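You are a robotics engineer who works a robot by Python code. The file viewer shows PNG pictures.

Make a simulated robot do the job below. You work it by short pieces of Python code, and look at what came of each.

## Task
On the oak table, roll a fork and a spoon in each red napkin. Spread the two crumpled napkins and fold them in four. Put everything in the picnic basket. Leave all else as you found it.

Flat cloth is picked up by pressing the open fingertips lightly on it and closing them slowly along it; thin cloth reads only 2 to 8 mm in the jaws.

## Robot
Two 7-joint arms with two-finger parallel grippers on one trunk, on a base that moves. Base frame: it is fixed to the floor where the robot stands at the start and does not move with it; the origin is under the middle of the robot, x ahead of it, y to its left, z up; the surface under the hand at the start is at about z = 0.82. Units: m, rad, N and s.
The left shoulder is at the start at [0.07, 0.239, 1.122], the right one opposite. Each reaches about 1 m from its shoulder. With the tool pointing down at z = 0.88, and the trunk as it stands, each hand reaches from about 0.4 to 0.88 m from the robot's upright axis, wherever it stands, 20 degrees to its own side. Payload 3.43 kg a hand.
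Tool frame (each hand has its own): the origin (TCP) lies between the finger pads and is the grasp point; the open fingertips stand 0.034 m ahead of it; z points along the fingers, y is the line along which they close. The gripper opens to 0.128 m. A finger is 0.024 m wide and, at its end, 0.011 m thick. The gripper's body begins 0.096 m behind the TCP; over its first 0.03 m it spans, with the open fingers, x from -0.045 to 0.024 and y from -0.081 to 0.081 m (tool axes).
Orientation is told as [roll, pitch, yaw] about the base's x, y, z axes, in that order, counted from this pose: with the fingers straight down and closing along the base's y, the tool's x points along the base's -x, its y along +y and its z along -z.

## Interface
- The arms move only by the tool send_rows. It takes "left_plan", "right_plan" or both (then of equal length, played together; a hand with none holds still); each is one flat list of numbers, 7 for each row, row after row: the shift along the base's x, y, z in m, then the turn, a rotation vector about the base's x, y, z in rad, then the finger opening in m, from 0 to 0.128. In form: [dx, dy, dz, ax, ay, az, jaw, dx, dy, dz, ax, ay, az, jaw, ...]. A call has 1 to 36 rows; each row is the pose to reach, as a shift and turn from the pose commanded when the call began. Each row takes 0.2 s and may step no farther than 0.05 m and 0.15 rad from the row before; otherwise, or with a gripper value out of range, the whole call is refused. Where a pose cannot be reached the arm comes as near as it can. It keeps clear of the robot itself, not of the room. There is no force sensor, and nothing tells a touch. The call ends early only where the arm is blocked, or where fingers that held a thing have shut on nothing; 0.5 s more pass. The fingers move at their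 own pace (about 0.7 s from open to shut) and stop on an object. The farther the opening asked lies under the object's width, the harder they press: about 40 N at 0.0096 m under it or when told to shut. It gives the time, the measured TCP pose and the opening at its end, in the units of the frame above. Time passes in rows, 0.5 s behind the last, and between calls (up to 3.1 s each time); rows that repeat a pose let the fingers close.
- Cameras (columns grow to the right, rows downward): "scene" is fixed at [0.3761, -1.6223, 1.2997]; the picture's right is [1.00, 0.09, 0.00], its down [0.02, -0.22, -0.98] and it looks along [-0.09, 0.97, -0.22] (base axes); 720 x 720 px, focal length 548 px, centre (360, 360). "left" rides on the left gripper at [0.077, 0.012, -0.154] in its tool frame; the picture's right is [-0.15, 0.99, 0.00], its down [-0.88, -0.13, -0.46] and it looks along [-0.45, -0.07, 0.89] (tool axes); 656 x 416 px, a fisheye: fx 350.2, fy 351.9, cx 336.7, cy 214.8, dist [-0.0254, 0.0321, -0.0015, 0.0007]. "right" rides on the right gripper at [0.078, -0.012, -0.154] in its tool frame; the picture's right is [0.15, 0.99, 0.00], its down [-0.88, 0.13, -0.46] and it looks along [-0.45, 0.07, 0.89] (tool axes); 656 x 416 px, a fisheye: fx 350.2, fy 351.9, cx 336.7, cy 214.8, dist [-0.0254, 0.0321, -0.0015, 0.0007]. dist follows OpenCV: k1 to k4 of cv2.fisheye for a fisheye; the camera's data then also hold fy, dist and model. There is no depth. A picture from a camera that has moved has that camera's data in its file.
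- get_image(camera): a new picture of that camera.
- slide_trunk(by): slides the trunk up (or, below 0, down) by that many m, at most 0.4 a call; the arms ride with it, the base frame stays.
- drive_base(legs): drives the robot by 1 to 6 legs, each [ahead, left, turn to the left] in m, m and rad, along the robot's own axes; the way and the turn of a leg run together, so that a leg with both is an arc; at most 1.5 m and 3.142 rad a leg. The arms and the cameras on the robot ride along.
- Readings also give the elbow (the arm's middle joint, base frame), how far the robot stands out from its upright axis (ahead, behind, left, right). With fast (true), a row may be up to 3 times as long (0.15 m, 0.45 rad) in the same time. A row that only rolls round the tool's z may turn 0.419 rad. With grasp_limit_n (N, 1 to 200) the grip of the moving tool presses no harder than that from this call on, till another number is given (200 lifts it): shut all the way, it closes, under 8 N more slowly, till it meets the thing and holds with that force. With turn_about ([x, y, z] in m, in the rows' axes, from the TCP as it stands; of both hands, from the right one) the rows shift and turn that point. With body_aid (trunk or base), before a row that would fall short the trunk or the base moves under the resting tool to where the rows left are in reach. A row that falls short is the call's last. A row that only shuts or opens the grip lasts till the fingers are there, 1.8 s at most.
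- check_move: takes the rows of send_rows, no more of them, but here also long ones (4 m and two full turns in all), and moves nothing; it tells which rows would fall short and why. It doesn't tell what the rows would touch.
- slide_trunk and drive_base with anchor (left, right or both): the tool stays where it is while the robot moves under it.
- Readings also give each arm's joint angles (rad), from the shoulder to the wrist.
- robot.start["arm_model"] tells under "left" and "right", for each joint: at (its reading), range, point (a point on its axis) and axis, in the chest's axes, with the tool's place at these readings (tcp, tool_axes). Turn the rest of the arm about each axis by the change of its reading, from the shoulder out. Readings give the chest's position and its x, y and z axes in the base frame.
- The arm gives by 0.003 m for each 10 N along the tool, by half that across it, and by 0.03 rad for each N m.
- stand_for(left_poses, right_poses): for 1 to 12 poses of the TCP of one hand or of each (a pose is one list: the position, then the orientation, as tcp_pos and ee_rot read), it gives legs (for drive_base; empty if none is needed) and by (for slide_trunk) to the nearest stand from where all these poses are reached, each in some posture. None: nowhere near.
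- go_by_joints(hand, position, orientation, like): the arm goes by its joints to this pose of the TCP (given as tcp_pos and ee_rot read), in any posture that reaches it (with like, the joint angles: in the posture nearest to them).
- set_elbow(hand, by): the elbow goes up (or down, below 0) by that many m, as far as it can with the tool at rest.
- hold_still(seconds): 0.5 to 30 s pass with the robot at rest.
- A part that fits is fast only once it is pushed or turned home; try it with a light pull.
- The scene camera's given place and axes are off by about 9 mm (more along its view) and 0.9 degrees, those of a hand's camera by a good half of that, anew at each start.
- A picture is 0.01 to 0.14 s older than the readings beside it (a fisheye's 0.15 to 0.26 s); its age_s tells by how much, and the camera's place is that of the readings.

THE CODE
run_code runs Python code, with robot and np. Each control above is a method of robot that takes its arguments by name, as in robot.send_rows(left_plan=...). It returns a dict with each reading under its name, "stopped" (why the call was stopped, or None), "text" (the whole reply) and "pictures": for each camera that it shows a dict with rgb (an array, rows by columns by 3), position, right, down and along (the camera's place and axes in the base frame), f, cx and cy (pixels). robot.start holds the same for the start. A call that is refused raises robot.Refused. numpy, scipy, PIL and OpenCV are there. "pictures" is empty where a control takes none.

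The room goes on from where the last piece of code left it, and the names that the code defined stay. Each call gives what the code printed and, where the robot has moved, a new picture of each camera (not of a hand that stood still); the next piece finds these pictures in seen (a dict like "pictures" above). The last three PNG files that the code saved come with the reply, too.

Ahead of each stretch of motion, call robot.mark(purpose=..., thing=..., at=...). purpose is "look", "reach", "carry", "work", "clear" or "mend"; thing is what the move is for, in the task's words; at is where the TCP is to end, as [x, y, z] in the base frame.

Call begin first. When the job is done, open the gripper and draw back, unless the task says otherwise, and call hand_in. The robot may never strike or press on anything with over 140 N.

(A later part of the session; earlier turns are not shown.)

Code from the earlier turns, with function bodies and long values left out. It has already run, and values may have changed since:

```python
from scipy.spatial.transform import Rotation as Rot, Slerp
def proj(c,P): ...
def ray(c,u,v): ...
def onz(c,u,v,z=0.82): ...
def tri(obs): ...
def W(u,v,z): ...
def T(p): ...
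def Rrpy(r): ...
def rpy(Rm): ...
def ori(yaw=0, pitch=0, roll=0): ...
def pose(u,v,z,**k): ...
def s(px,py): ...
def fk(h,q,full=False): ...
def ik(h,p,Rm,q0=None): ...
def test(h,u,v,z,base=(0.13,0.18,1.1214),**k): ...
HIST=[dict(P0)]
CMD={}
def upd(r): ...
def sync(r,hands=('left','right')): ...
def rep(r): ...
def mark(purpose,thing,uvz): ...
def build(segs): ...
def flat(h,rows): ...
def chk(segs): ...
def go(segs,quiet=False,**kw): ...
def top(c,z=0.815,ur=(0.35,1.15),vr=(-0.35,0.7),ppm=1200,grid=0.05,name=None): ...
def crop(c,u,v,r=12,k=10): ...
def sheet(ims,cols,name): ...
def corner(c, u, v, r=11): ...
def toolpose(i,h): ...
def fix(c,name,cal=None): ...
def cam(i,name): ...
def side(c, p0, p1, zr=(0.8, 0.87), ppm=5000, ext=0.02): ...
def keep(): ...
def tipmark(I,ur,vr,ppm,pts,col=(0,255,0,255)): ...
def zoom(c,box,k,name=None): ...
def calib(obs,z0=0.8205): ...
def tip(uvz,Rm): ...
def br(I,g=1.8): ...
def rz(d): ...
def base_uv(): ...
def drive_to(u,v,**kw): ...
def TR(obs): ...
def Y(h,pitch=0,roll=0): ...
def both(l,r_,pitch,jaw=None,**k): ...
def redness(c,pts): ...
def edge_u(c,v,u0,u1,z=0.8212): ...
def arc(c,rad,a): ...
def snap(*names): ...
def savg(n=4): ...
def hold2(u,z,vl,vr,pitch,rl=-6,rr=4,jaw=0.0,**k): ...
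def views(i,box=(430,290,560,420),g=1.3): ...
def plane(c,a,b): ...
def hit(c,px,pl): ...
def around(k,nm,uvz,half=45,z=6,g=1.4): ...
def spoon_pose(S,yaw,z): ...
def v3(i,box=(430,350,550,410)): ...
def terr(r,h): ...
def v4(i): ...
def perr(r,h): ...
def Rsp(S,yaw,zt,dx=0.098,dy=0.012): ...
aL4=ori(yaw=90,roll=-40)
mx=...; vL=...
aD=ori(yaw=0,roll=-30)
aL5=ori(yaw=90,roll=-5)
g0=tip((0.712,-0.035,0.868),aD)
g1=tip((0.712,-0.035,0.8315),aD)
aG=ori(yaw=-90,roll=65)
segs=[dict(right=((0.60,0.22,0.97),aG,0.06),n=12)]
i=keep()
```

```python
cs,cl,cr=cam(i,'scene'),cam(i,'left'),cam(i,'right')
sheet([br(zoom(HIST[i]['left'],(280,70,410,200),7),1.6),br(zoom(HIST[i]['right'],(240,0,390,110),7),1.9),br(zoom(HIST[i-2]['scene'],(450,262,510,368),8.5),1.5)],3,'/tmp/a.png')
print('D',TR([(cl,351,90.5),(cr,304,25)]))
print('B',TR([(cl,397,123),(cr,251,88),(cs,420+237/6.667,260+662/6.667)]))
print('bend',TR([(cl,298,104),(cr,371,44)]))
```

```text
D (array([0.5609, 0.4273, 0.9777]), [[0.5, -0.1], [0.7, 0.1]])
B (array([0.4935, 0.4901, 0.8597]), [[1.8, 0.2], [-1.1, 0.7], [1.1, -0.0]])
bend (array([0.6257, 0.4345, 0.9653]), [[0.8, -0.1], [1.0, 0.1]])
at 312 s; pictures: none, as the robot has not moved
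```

View /tmp/a.png

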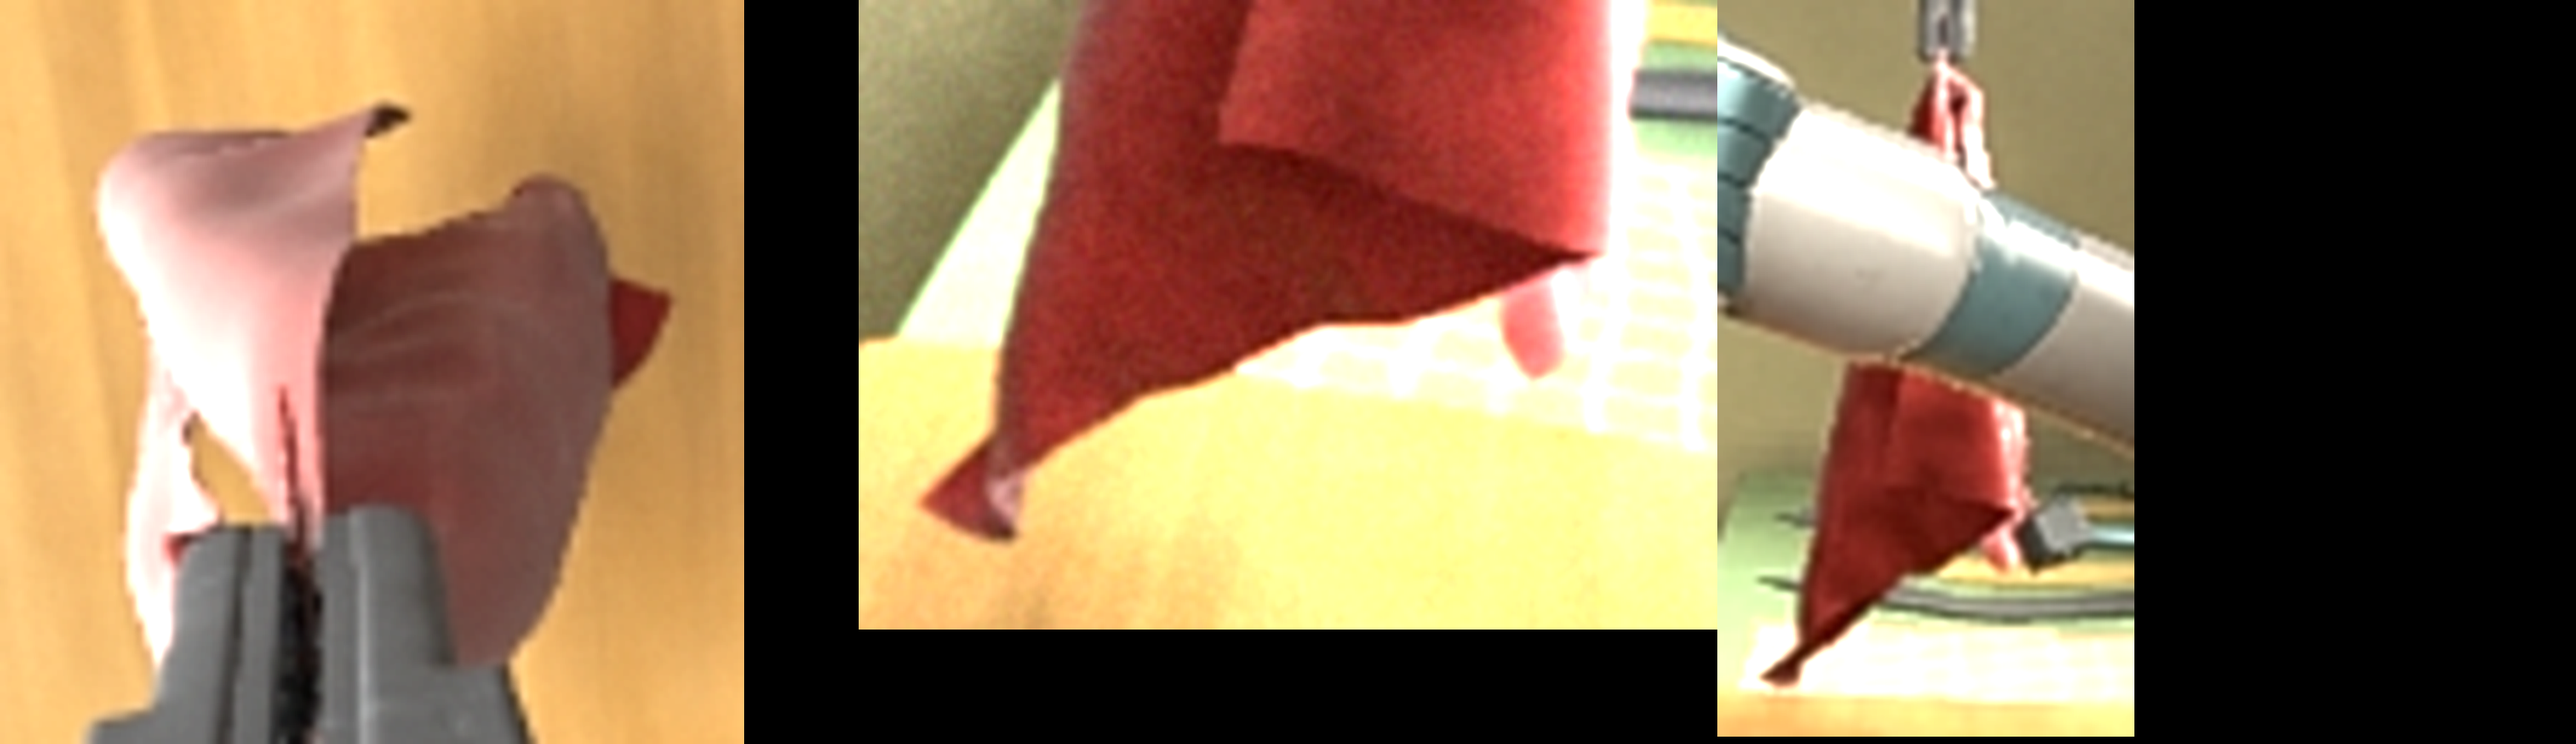

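```python
def spin(Rm,deg): return Rot.from_euler('z',deg,degrees=True).as_matrix()@Rm
aL6=ori(yaw=150,roll=-5)
aG2=spin(ori(yaw=-90,roll=72),-24)
dG=T(aG2[:,2]); print(dG)
Dp=np.array([0.608,0.432,0.988])
segs=[dict(left=(tip((0.58,0.47,1.19),aL6),aL6,0.0),right=(tip(Dp-0.075*dG,aG2),aG2,0.034),n=10),dict(left=(None,None,0.0),n=3)]
chk(segs)
mark('reach','red napkin',Dp)
r=go(segs)
snap('left','right','scene'); i=keep()
sheet([br(zoom(HIST[i]['left'],(250,50,420,220),5),1.6),br(zoom(HIST[i]['right'],(220,0,450,230),3.7),1.9)],2,'/tmp/a.png')
```

```text
[ 0.38682953  0.86883336 -0.30901699]
13 rows: every row is in reach
t 315.0 stopped: None
left uvz [0.58   0.4728 1.2243] err mm [ 0.  -0.1  0.4] rot err [-0.001 -0.003 -0.001] jaw 0.002 q [ 2.3   0.52 -2.    1.8  -0.94  1.35  0.56]
right uvz [0.5657 0.3371 1.0221] err mm [-0.1 -0.2  0.4] rot err [ 0.    -0.001 -0.006] jaw 0.0337 q [ 0.89  0.82 -1.19  2.24 -2.31  0.49  0.3 ]
at 315 s; pictures: scene, right, left, a.png
```

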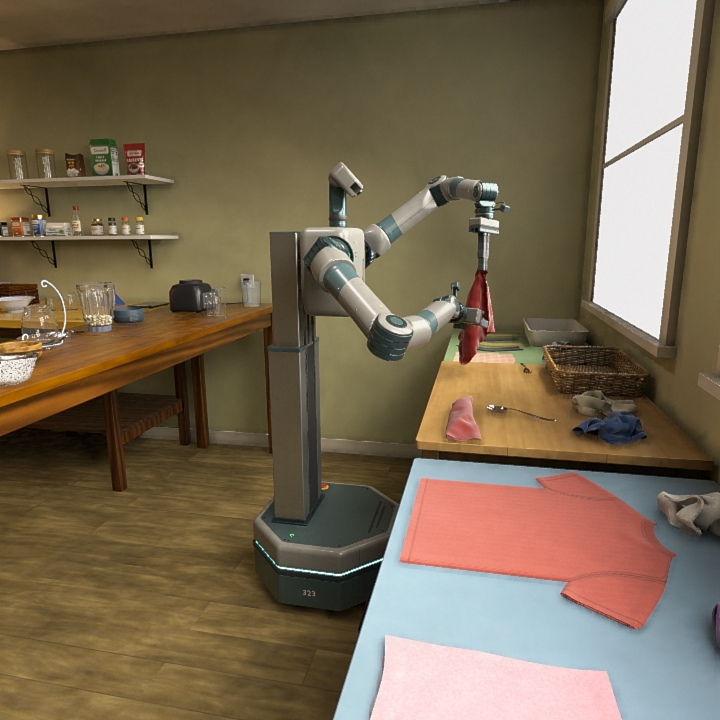

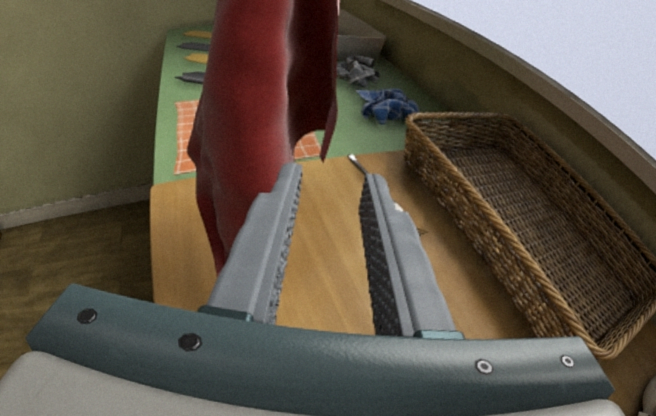

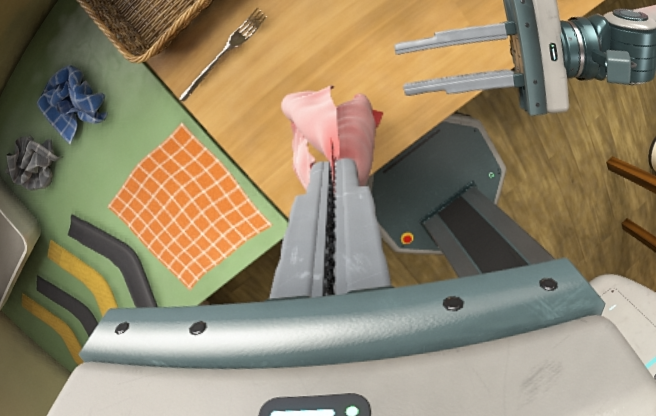

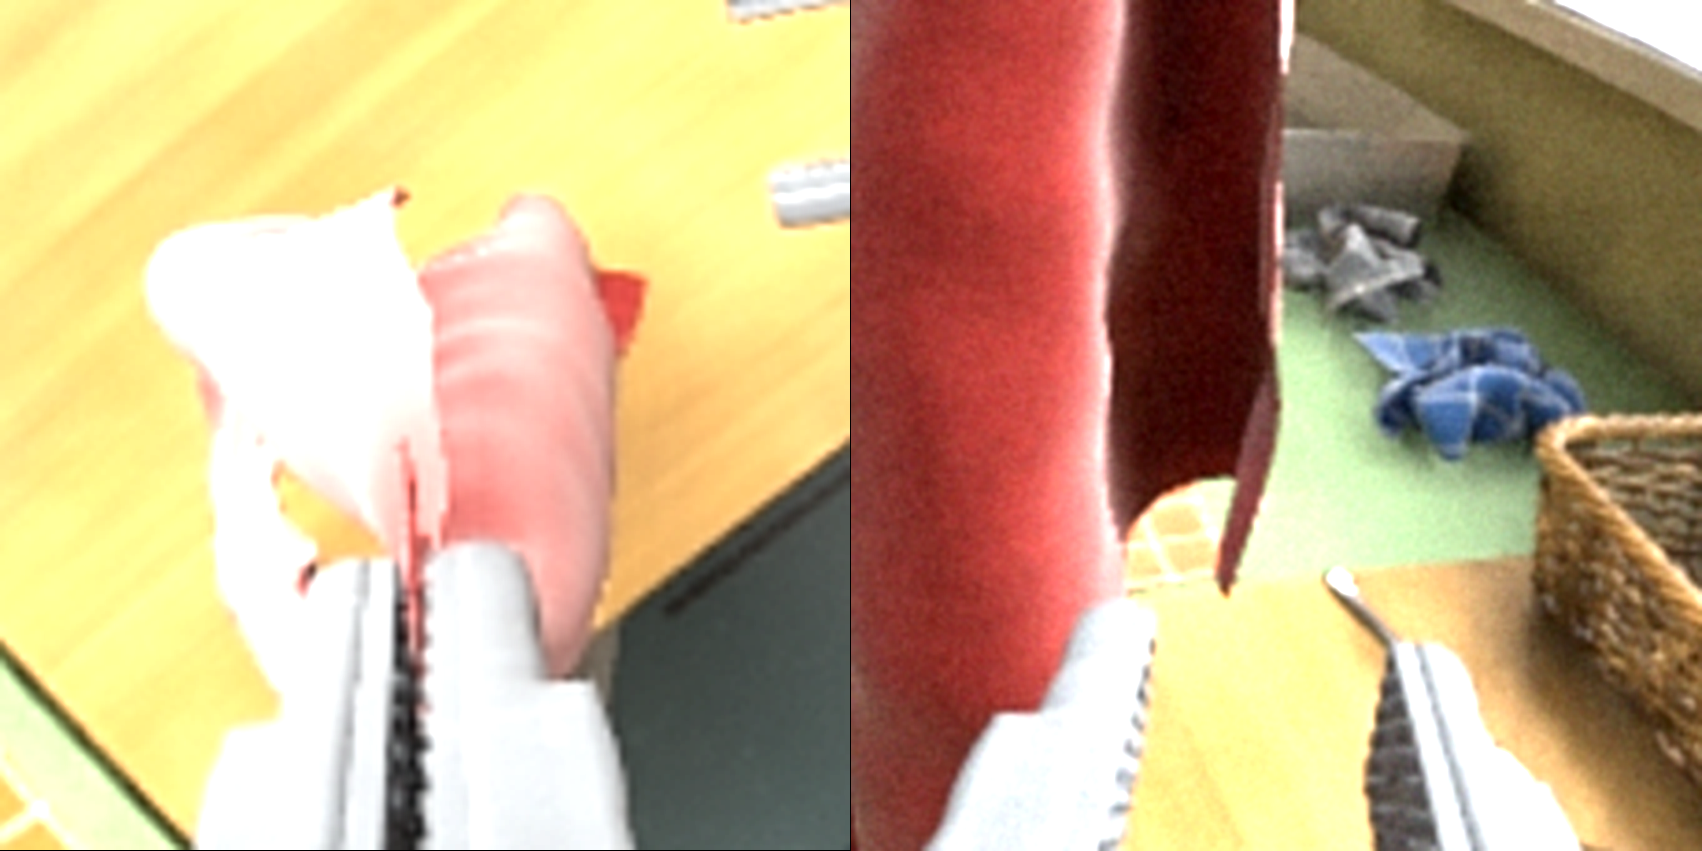

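```python
cs,cl,cr=cam(i,'scene'),cam(i,'left'),cam(i,'right')
Dq,e=TR([(cl,331,89),(cr,321.4,160.8)]); print(Dq,e)
lat=T(aG2[:,1]); print(lat)
Dt=Dq+0.028*dG+np.array([0,0,0.020])+0.002*np.array([0.91,-0.41,0])
segs=[dict(right=(tip(Dt-0.045*dG,aG2),aG2,0.028),n=3),dict(right=(tip(Dt,aG2),aG2,0.028),n=3),dict(right=(None,None,0.0),n=4),dict(right=(None,None,0.0),n=1)]
chk(segs)
if np.linalg.norm(Dq-[0.608,0.432,0.978])<0.03:
    mark('reach','red napkin',tip(Dt,aG2))
    r=go(segs,grasp_limit_n=25)
    snap('left','right','scene'); i=keep()
    sheet([br(zoom(HIST[i]['left'],(250,50,420,220),5),1.2),br(zoom(HIST[i]['right'],(220,40,450,270),3.7),1.9)],2,'/tmp/a.png')
```

```text
[0.6058 0.4399 0.9718] [[0.2, 0.9], [1.3, 0.3]]
[ 9.13545458e-01 -4.06736643e-01  2.11176968e-16]
11 rows: every row is in reach
t 319.6 stopped: None
left uvz [0.58   0.4735 1.2243] err mm [0.  0.6 0.4] rot err [-0.001 -0.003 -0.001] jaw 0.002 q [ 2.3   0.52 -2.    1.8  -0.94  1.35  0.56]
right uvz [0.6048 0.4347 0.9944] err mm [-0.5  0.8  0.7] rot err [-0.     0.003 -0.001] jaw 0.0017 q [ 0.88  0.55 -1.2   2.04 -2.41  0.56  0.31]
at 320 s; pictures: scene, right, a.png
```

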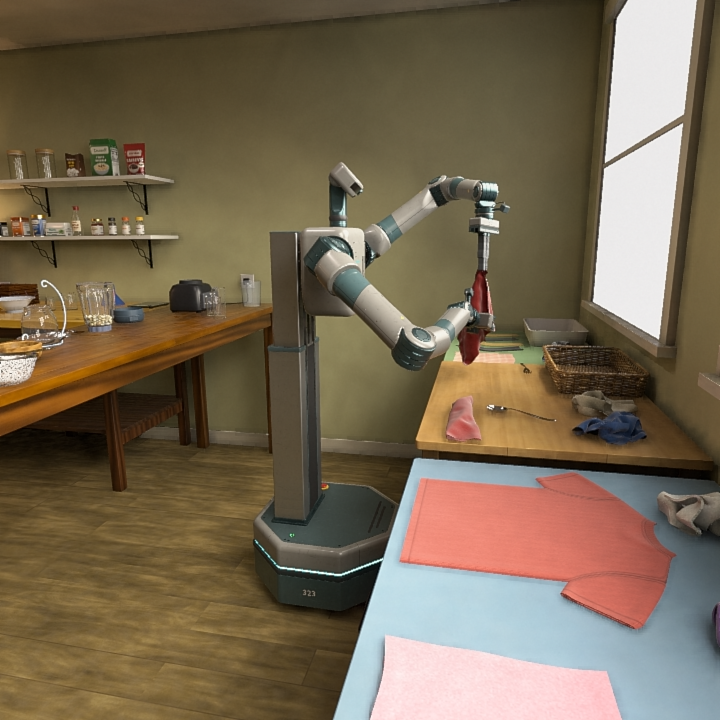

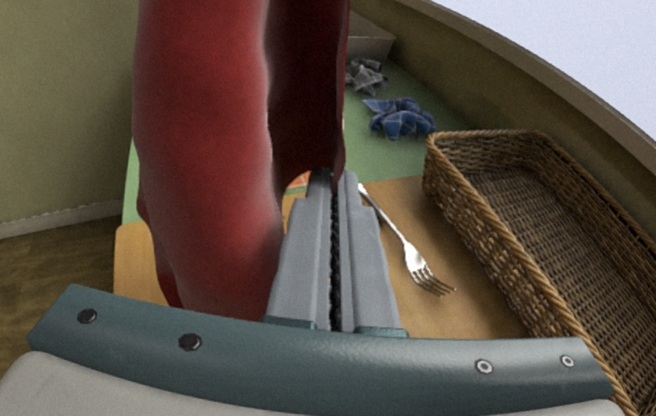

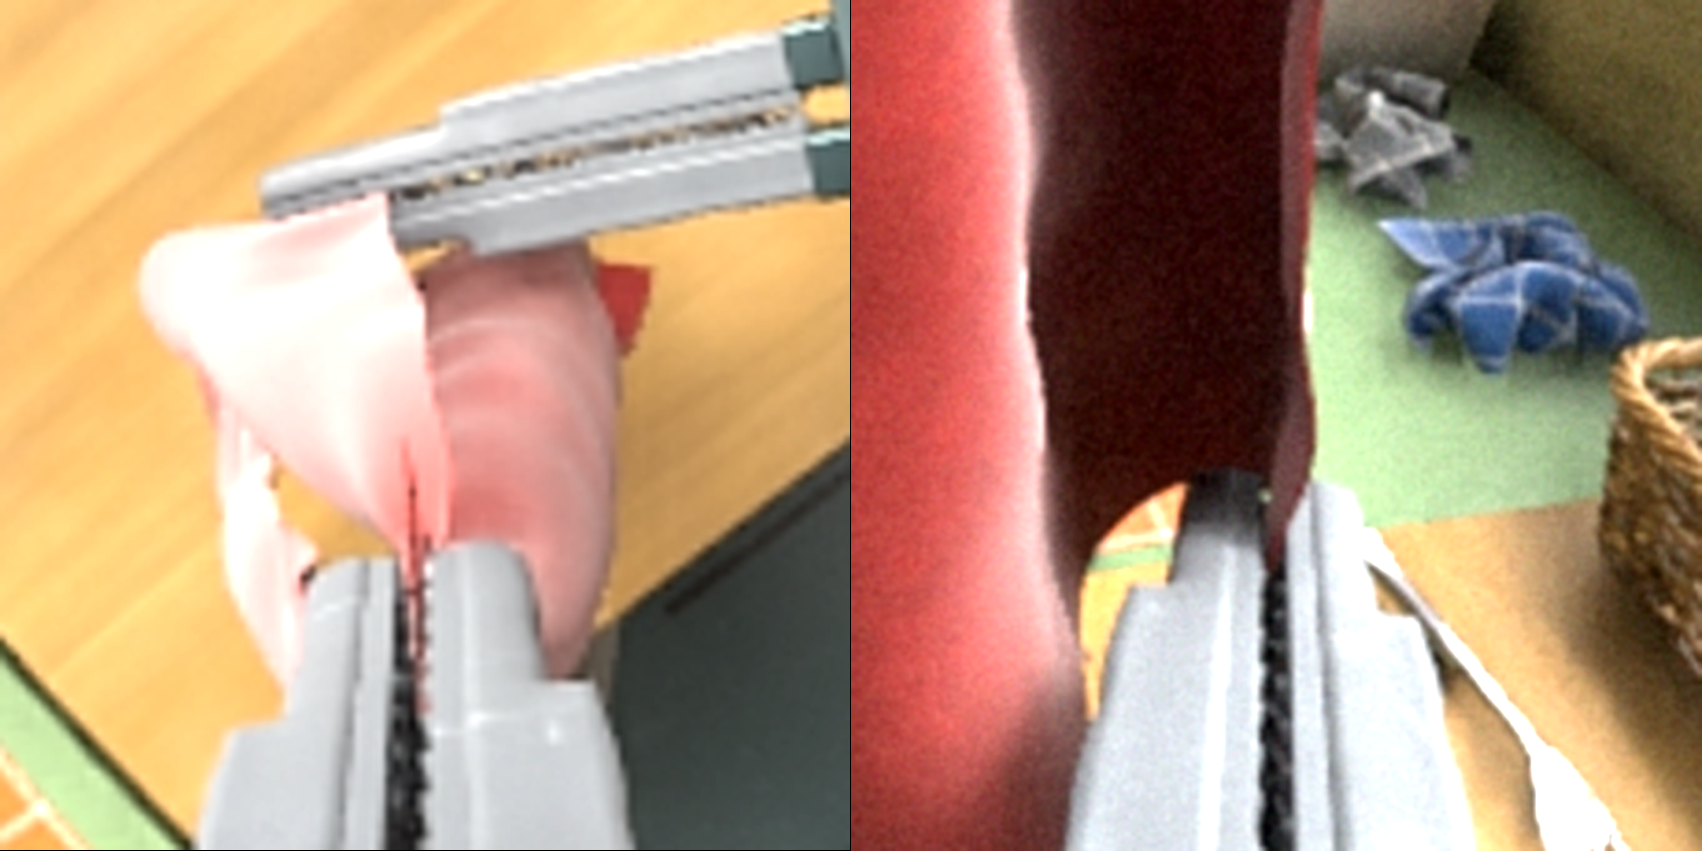

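```python
from scipy.spatial.transform import Slerp
def sl(A,B,f): return Slerp([0,1],Rot.from_matrix([A,B]))(f).as_matrix()
aLe,aRe=Y('left',0,-10),Y('right',0,10)
L0=np.array([0.58,0.47,1.19]); L1=np.array([0.58,0.35,1.15])
R0t=T(CMD['right'][0])+0.034*dG; rel0=R0t-L0; print(rel0,np.linalg.norm(rel0))
segs=[]
N=12
for k in range(1,N+1):
    f=k/N; Lp=L0*(1-f)+L1*f
    a=f*np.pi/2
    rel=np.array([rel0[0]*(1-f),rel0[1]*(1-f)-0.215*np.sin(a),-0.205*np.cos(a)])
    rel*=min(1,(0.208+0.007*f)/np.linalg.norm(rel))
    A_=sl(aL6,aLe,f); B_=sl(aG2,aRe,f)
    segs.append(dict(left=(tip(Lp,A_),A_,0.0),right=(tip(Lp+rel,B_),B_,0.0),n=1))
chk(segs)
mark('mend','red napkin',segs[-1]['right'][0])
r=go(segs)
print(r['left_elbow'],r['right_elbow'])
snap('left','right','scene'); i=keep(); v3(i,(420,260,600,440))
```

```text
[ 0.03845123 -0.00659267 -0.20685248] 0.210499184943347
12 rows: every row is in reach
t 322.6 stopped: None
left uvz [0.58   0.3523 1.1848] err mm [ 0.  -3.6  1.3] rot err [-0.019  0.002 -0.004] jaw 0.0023 q [ 2.08  0.37 -1.78  1.76 -1.06  1.28 -0.27]
right uvz [0.5794 0.1308 1.1837] err mm [-0.6  1.7  0.2] rot err [-0.001  0.002  0.004] jaw 0.0017 q [ 1.81  0.83 -1.42  1.89 -1.23  1.67 -0.46]
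[0.549, 0.652, 1.438] [0.372, -0.232, 1.325]
at 323 s; pictures: scene, right, left, a.png, e.png
```

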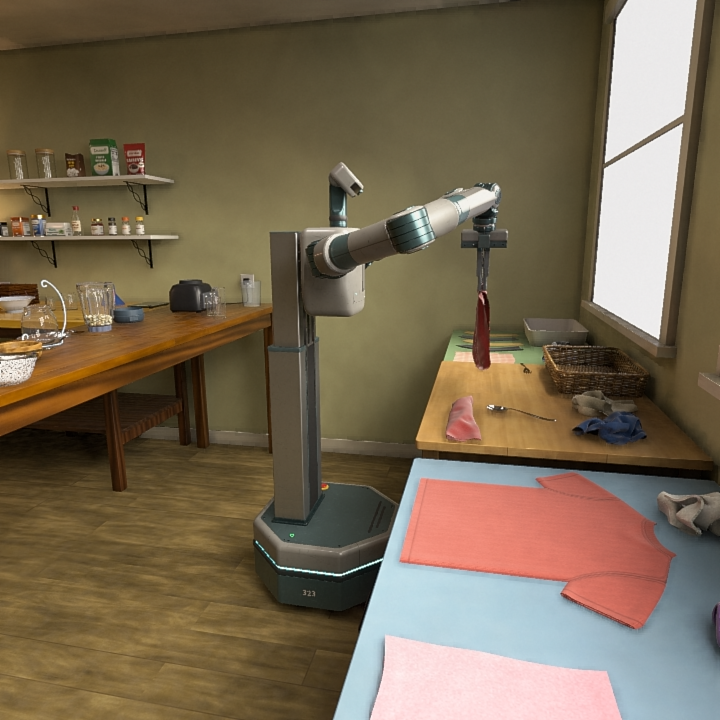

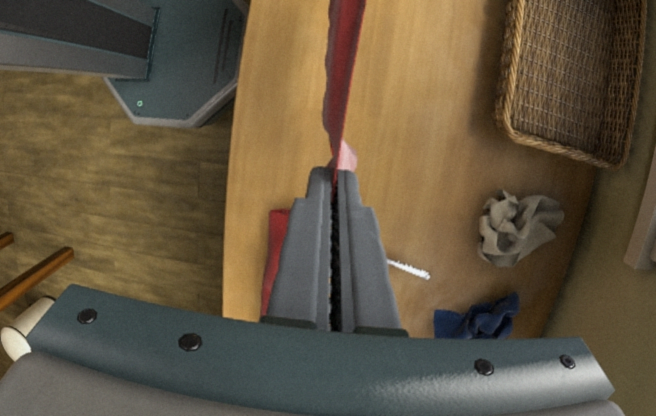

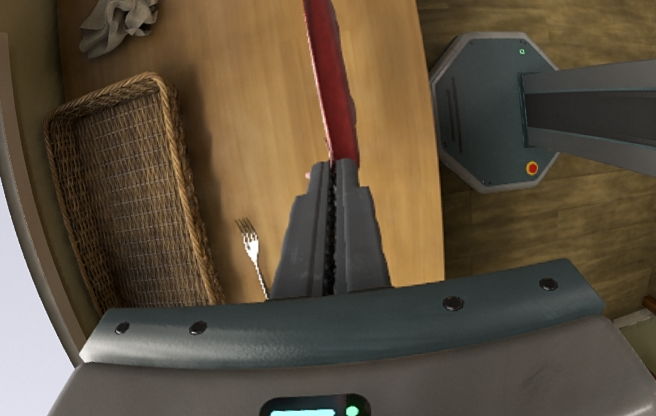

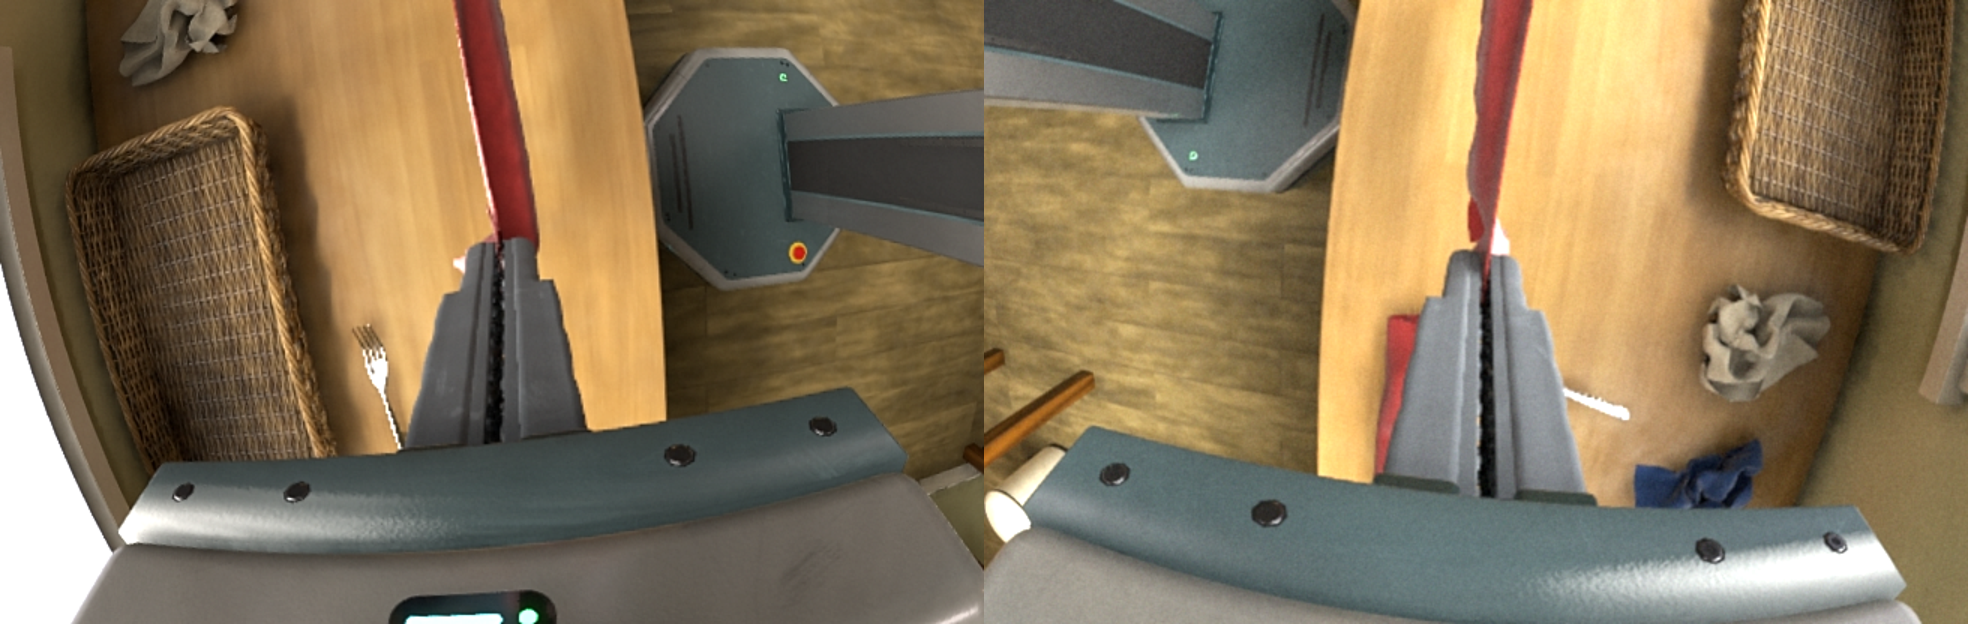

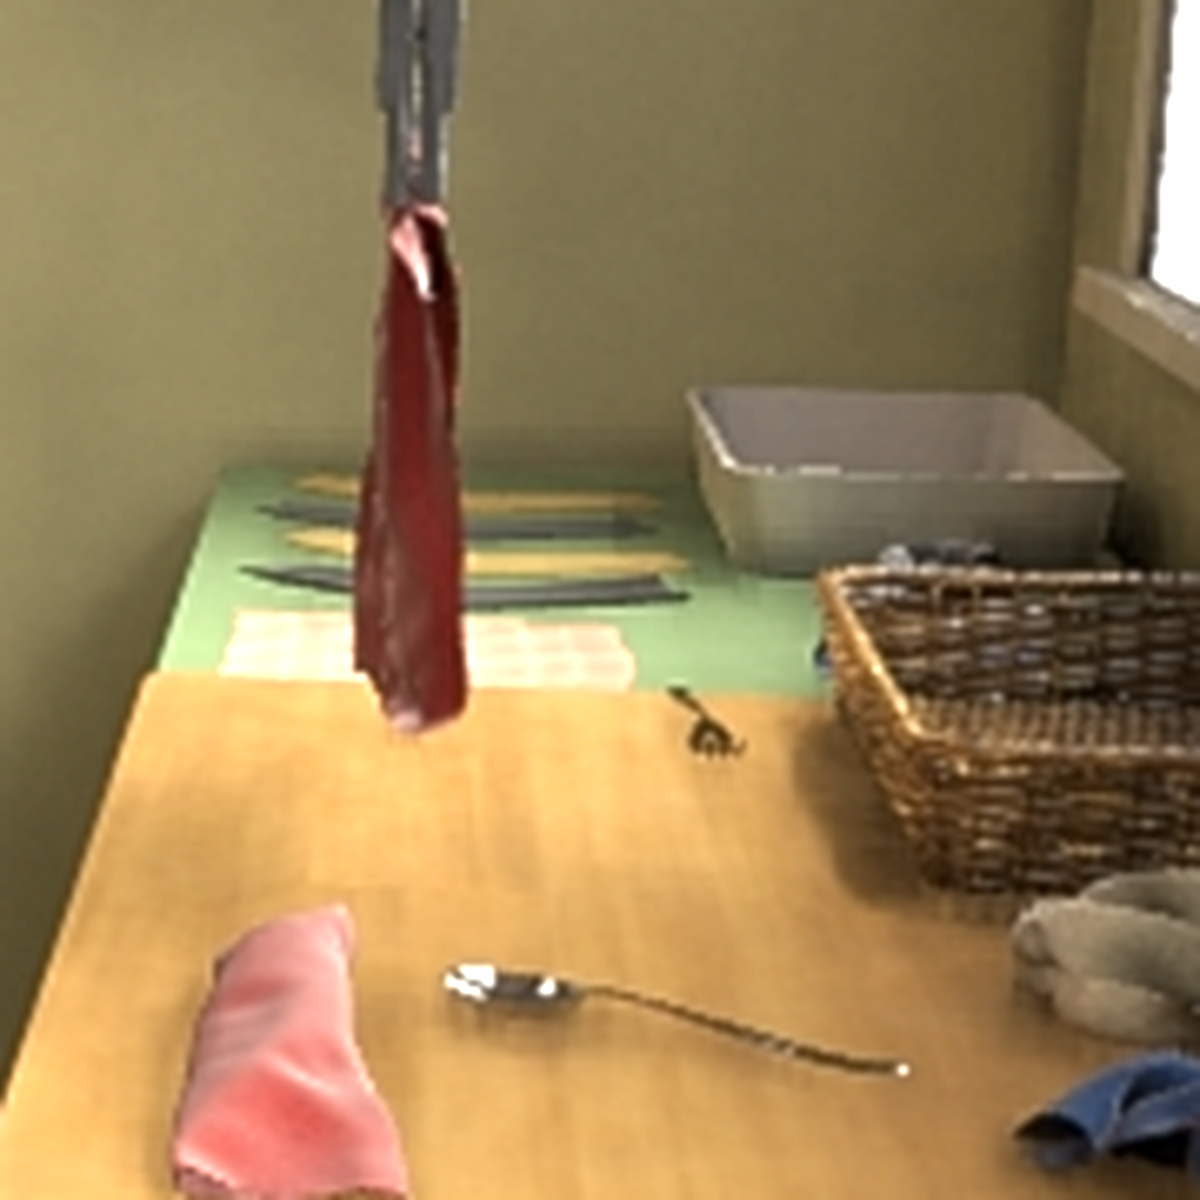

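```python
cs=cam(i,'scene')
for v_ in (0.12,0.40):
    for px in ((410,733),(357,668),(467,705)):
        d_=ray(cs,420+px[0]/6.667,260+px[1]/6.667); t=(v_-T(cs['position'])[1])/T(d_)[1]; print(v_,px,np.round(T(cs['position']+t*d_),3))
vl,vr=0.307,0.097
def h2(u,z,p,**k): return hold2(u,z,vl,vr,p,rl=-10,rr=10,**k)
lay=[h2(0.455,1.10,0,n=5),h2(0.49,1.06,4,n=3),h2(0.61,0.95,12,n=6),h2(0.725,0.845,16,n=6),h2(0.745,0.832,16,n=3)]
chk(lay)
```

```text
0.12 (410, 733) [0.585 0.12  0.909]
0.12 (357, 668) [0.56  0.12  0.939]
0.12 (467, 705) [0.61  0.12  0.924]
0.4 (410, 733) [0.586 0.4   0.844]
0.4 (357, 668) [0.557 0.4   0.878]
0.4 (467, 705) [0.615 0.4   0.86 ]
23 rows: left hand would fall short: row 23 (row 23: the arm is stretched; short by 0.008 m and 0.0 rad; the last pose is in reach with the trunk moved by -0.05 m; with body_aid the robot looks for a place from which the rows are in reach)
at 325 s; pictures: scene
```

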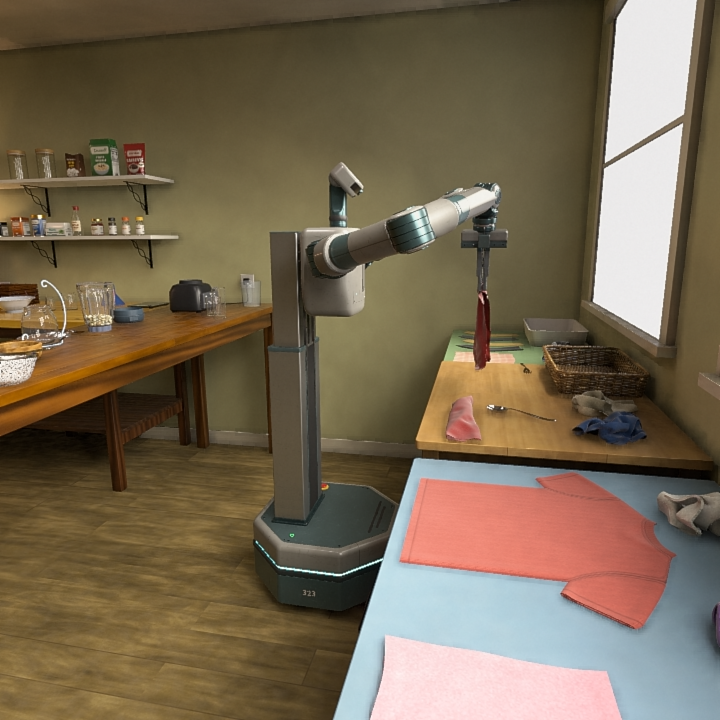

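```python
lay=[h2(0.455,1.095,0,n=6),h2(0.455,1.085,0,n=2),h2(0.49,1.05,3,n=3),h2(0.61,0.94,8,n=6),h2(0.705,0.85,10,n=6)]
mark('mend','red napkin',(0.71,0.2,0.884))
r=go(lay)
snap('left','right','scene'); i=keep()
def tops(i,ur=(0.42,0.82),vr=(0.0,0.45),z=0.822,ppm=2100,gl=1.4,gr=1.2):
    sheet([br(top(cam(i,'left'),z,ur,vr,ppm,0.05),gl),br(top(cam(i,'right'),z,ur,vr,ppm,0.05),gr)],2,'/tmp/b.png')
tops(i); br(zoom(HIST[i]['scene'],(430,350,550,420),10),1.3).save('/tmp/e.png')
```

```text
t 330.5 stopped: None
left uvz [0.7099 0.3097 0.8837] err mm [-1.  -3.1  0.7] rot err [-0.013 -0.003 -0.003] jaw 0.0023 q [ 1.53  0.08 -1.92  1.02 -1.16  1.22 -0.75]
right uvz [0.7095 0.0915 0.8851] err mm [-1.4  0.3  2.1] rot err [0.    0.001 0.003] jaw 0.0017 q [ 1.39  0.63 -1.6   1.24 -1.42  1.44 -1.  ]
at 331 s; pictures: scene, right, left, b.png, e.png
```

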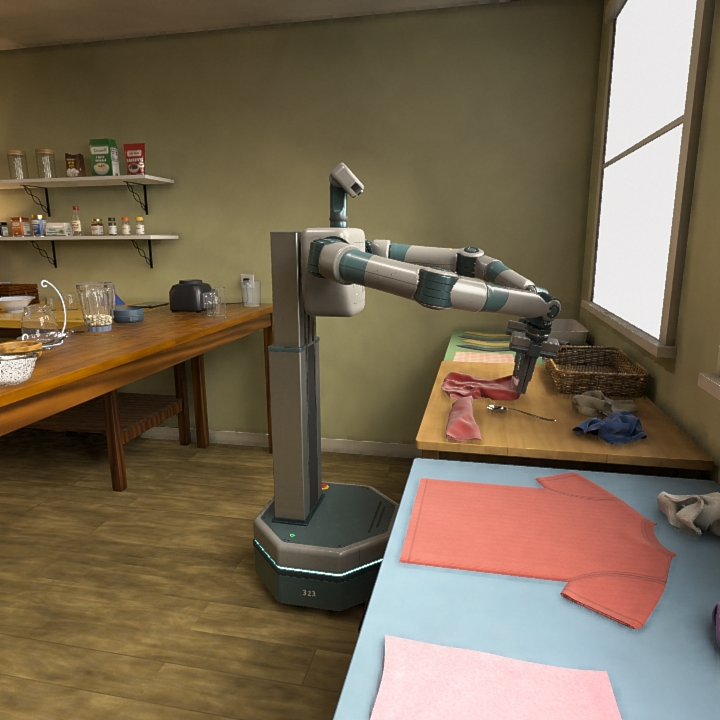

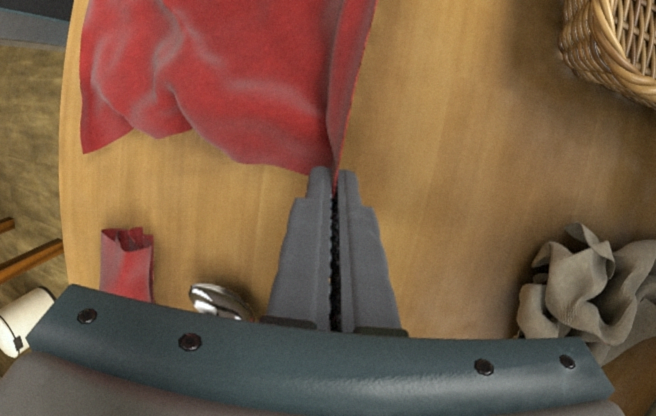

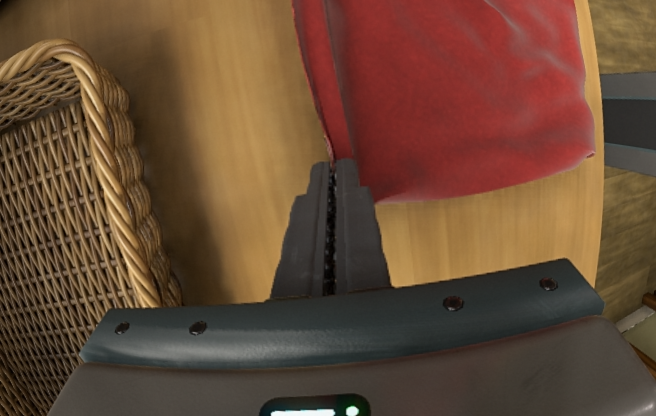

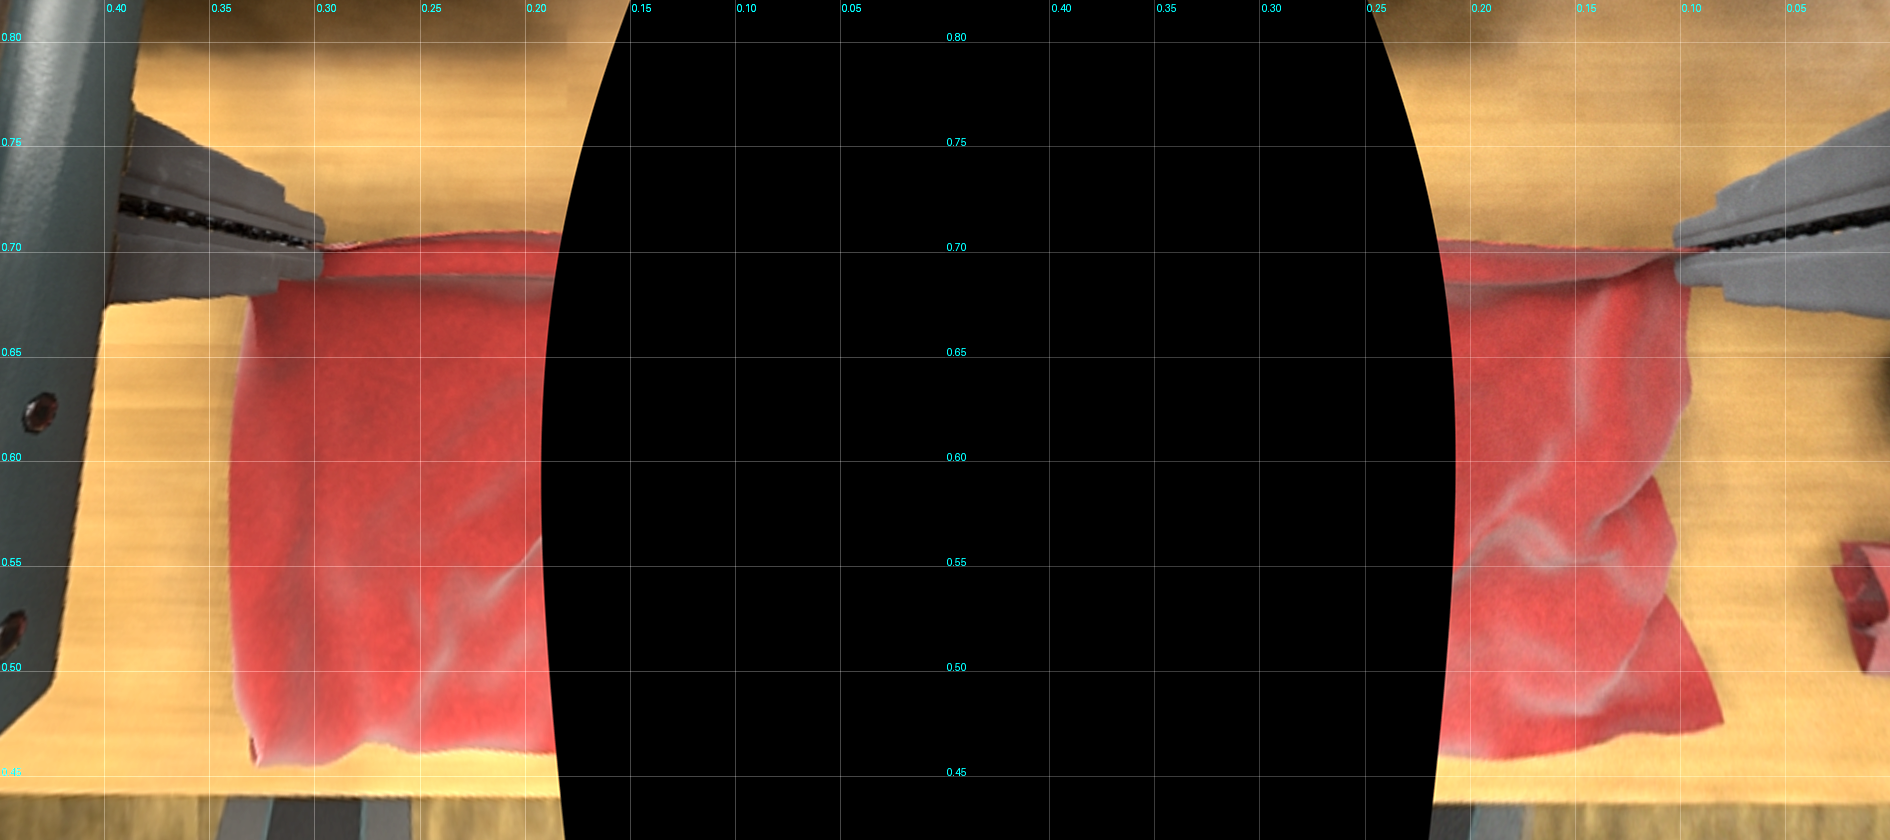

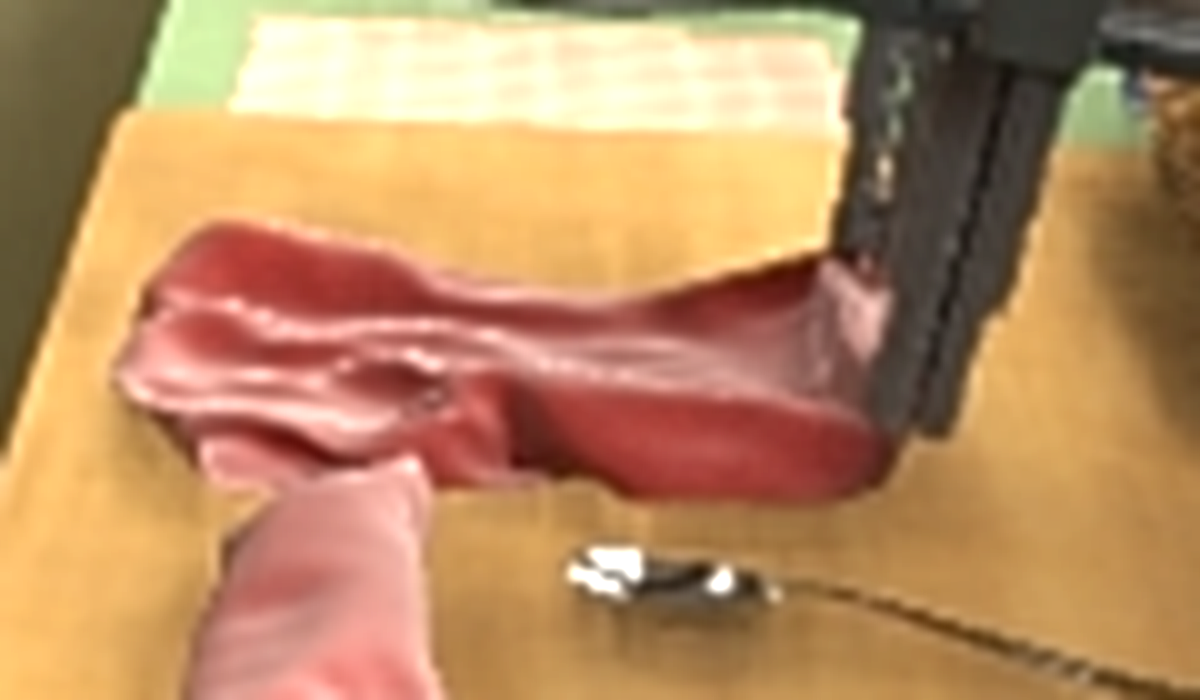

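```python
n=len(HIST)
ims=[br(zoom(HIST[n-1]['left'],(280,90,410,230),5),2.0),br(zoom(HIST[n-2]['left'],(280,90,410,230),5),2.0),br(zoom(HIST[n-5]['left'],(280,90,410,230),5),1.7),
     br(zoom(HIST[n-1]['left'],(520,100,650,240),5),2.0),br(zoom(HIST[n-2]['scene'],(465,282,500,320),18.4),1.7),br(zoom(HIST[n-5]['scene'],(465,265,500,303),18.4),1.5)]
sheet(ims,3,'/tmp/a.png')
```

```text
at 331 s; pictures: a.png
```

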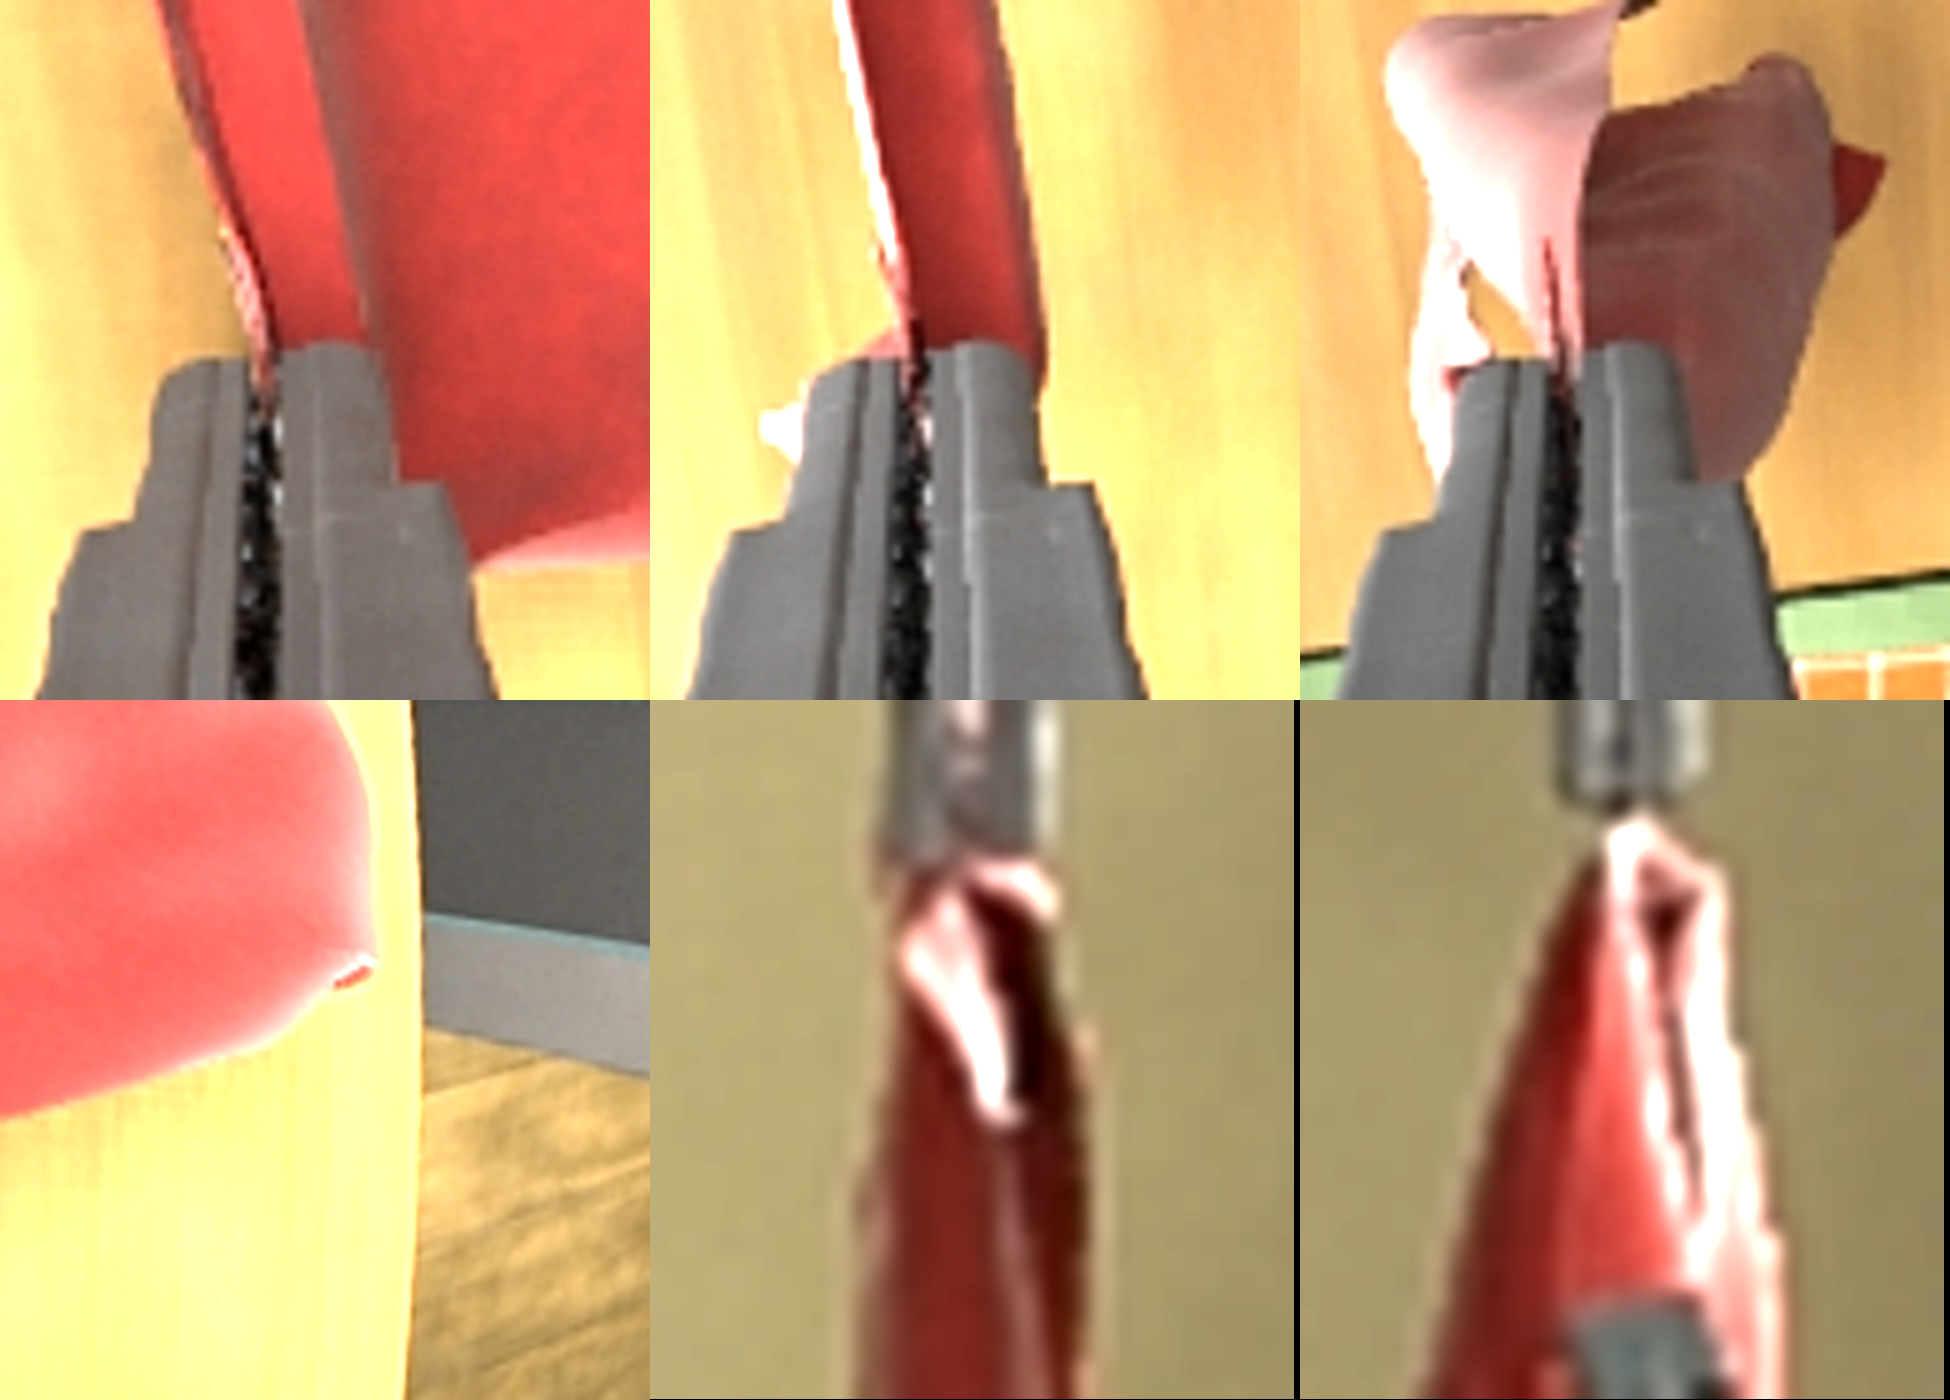

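```python
aLk=ori(yaw=90,roll=-68); aRh=Y('right',0,5)
mark('mend','red napkin',tip((0.58,0.22,1.245),aRh))
segs=[dict(left=(None,None,0.03),n=3),
      dict(left=((0.70,0.36,0.93),None,0.03),right=(tip((0.69,0.10,0.89),aRe),aRe,0.0),n=2),
      dict(left=((0.66,0.45,0.96),ori(yaw=90,roll=-40),0.03),right=(tip((0.62,0.15,1.08),aRh),aRh,0.0),n=5),
      dict(left=((0.60,0.46,0.985),aLk,0.034),right=(tip((0.58,0.22,1.245),aRh),aRh,0.0),n=5),
      dict(right=(None,None,0.0),n=3)]
chk(segs)
r=go(segs)
snap('left','right','scene'); i=keep(); v3(i,(410,240,590,420))
```

```text
18 rows: every row is in reach
t 340.7 stopped: None
left uvz [0.5998 0.4599 0.9851] err mm [-0.2 -0.1  0.1] rot err [-0.002  0.    -0.   ] jaw 0.0333 q [ 1.13  0.92 -1.42  1.8  -0.74  0.71 -1.33]
right uvz [0.5798 0.2178 1.2787] err mm [-0.2  0.8 -0.2] rot err [-0.003 -0.     0.003] jaw 0.0017 q [ 1.97  0.57 -1.4   1.72 -1.14  1.8  -0.33]
at 341 s; pictures: scene, right, left, a.png, e.png
```

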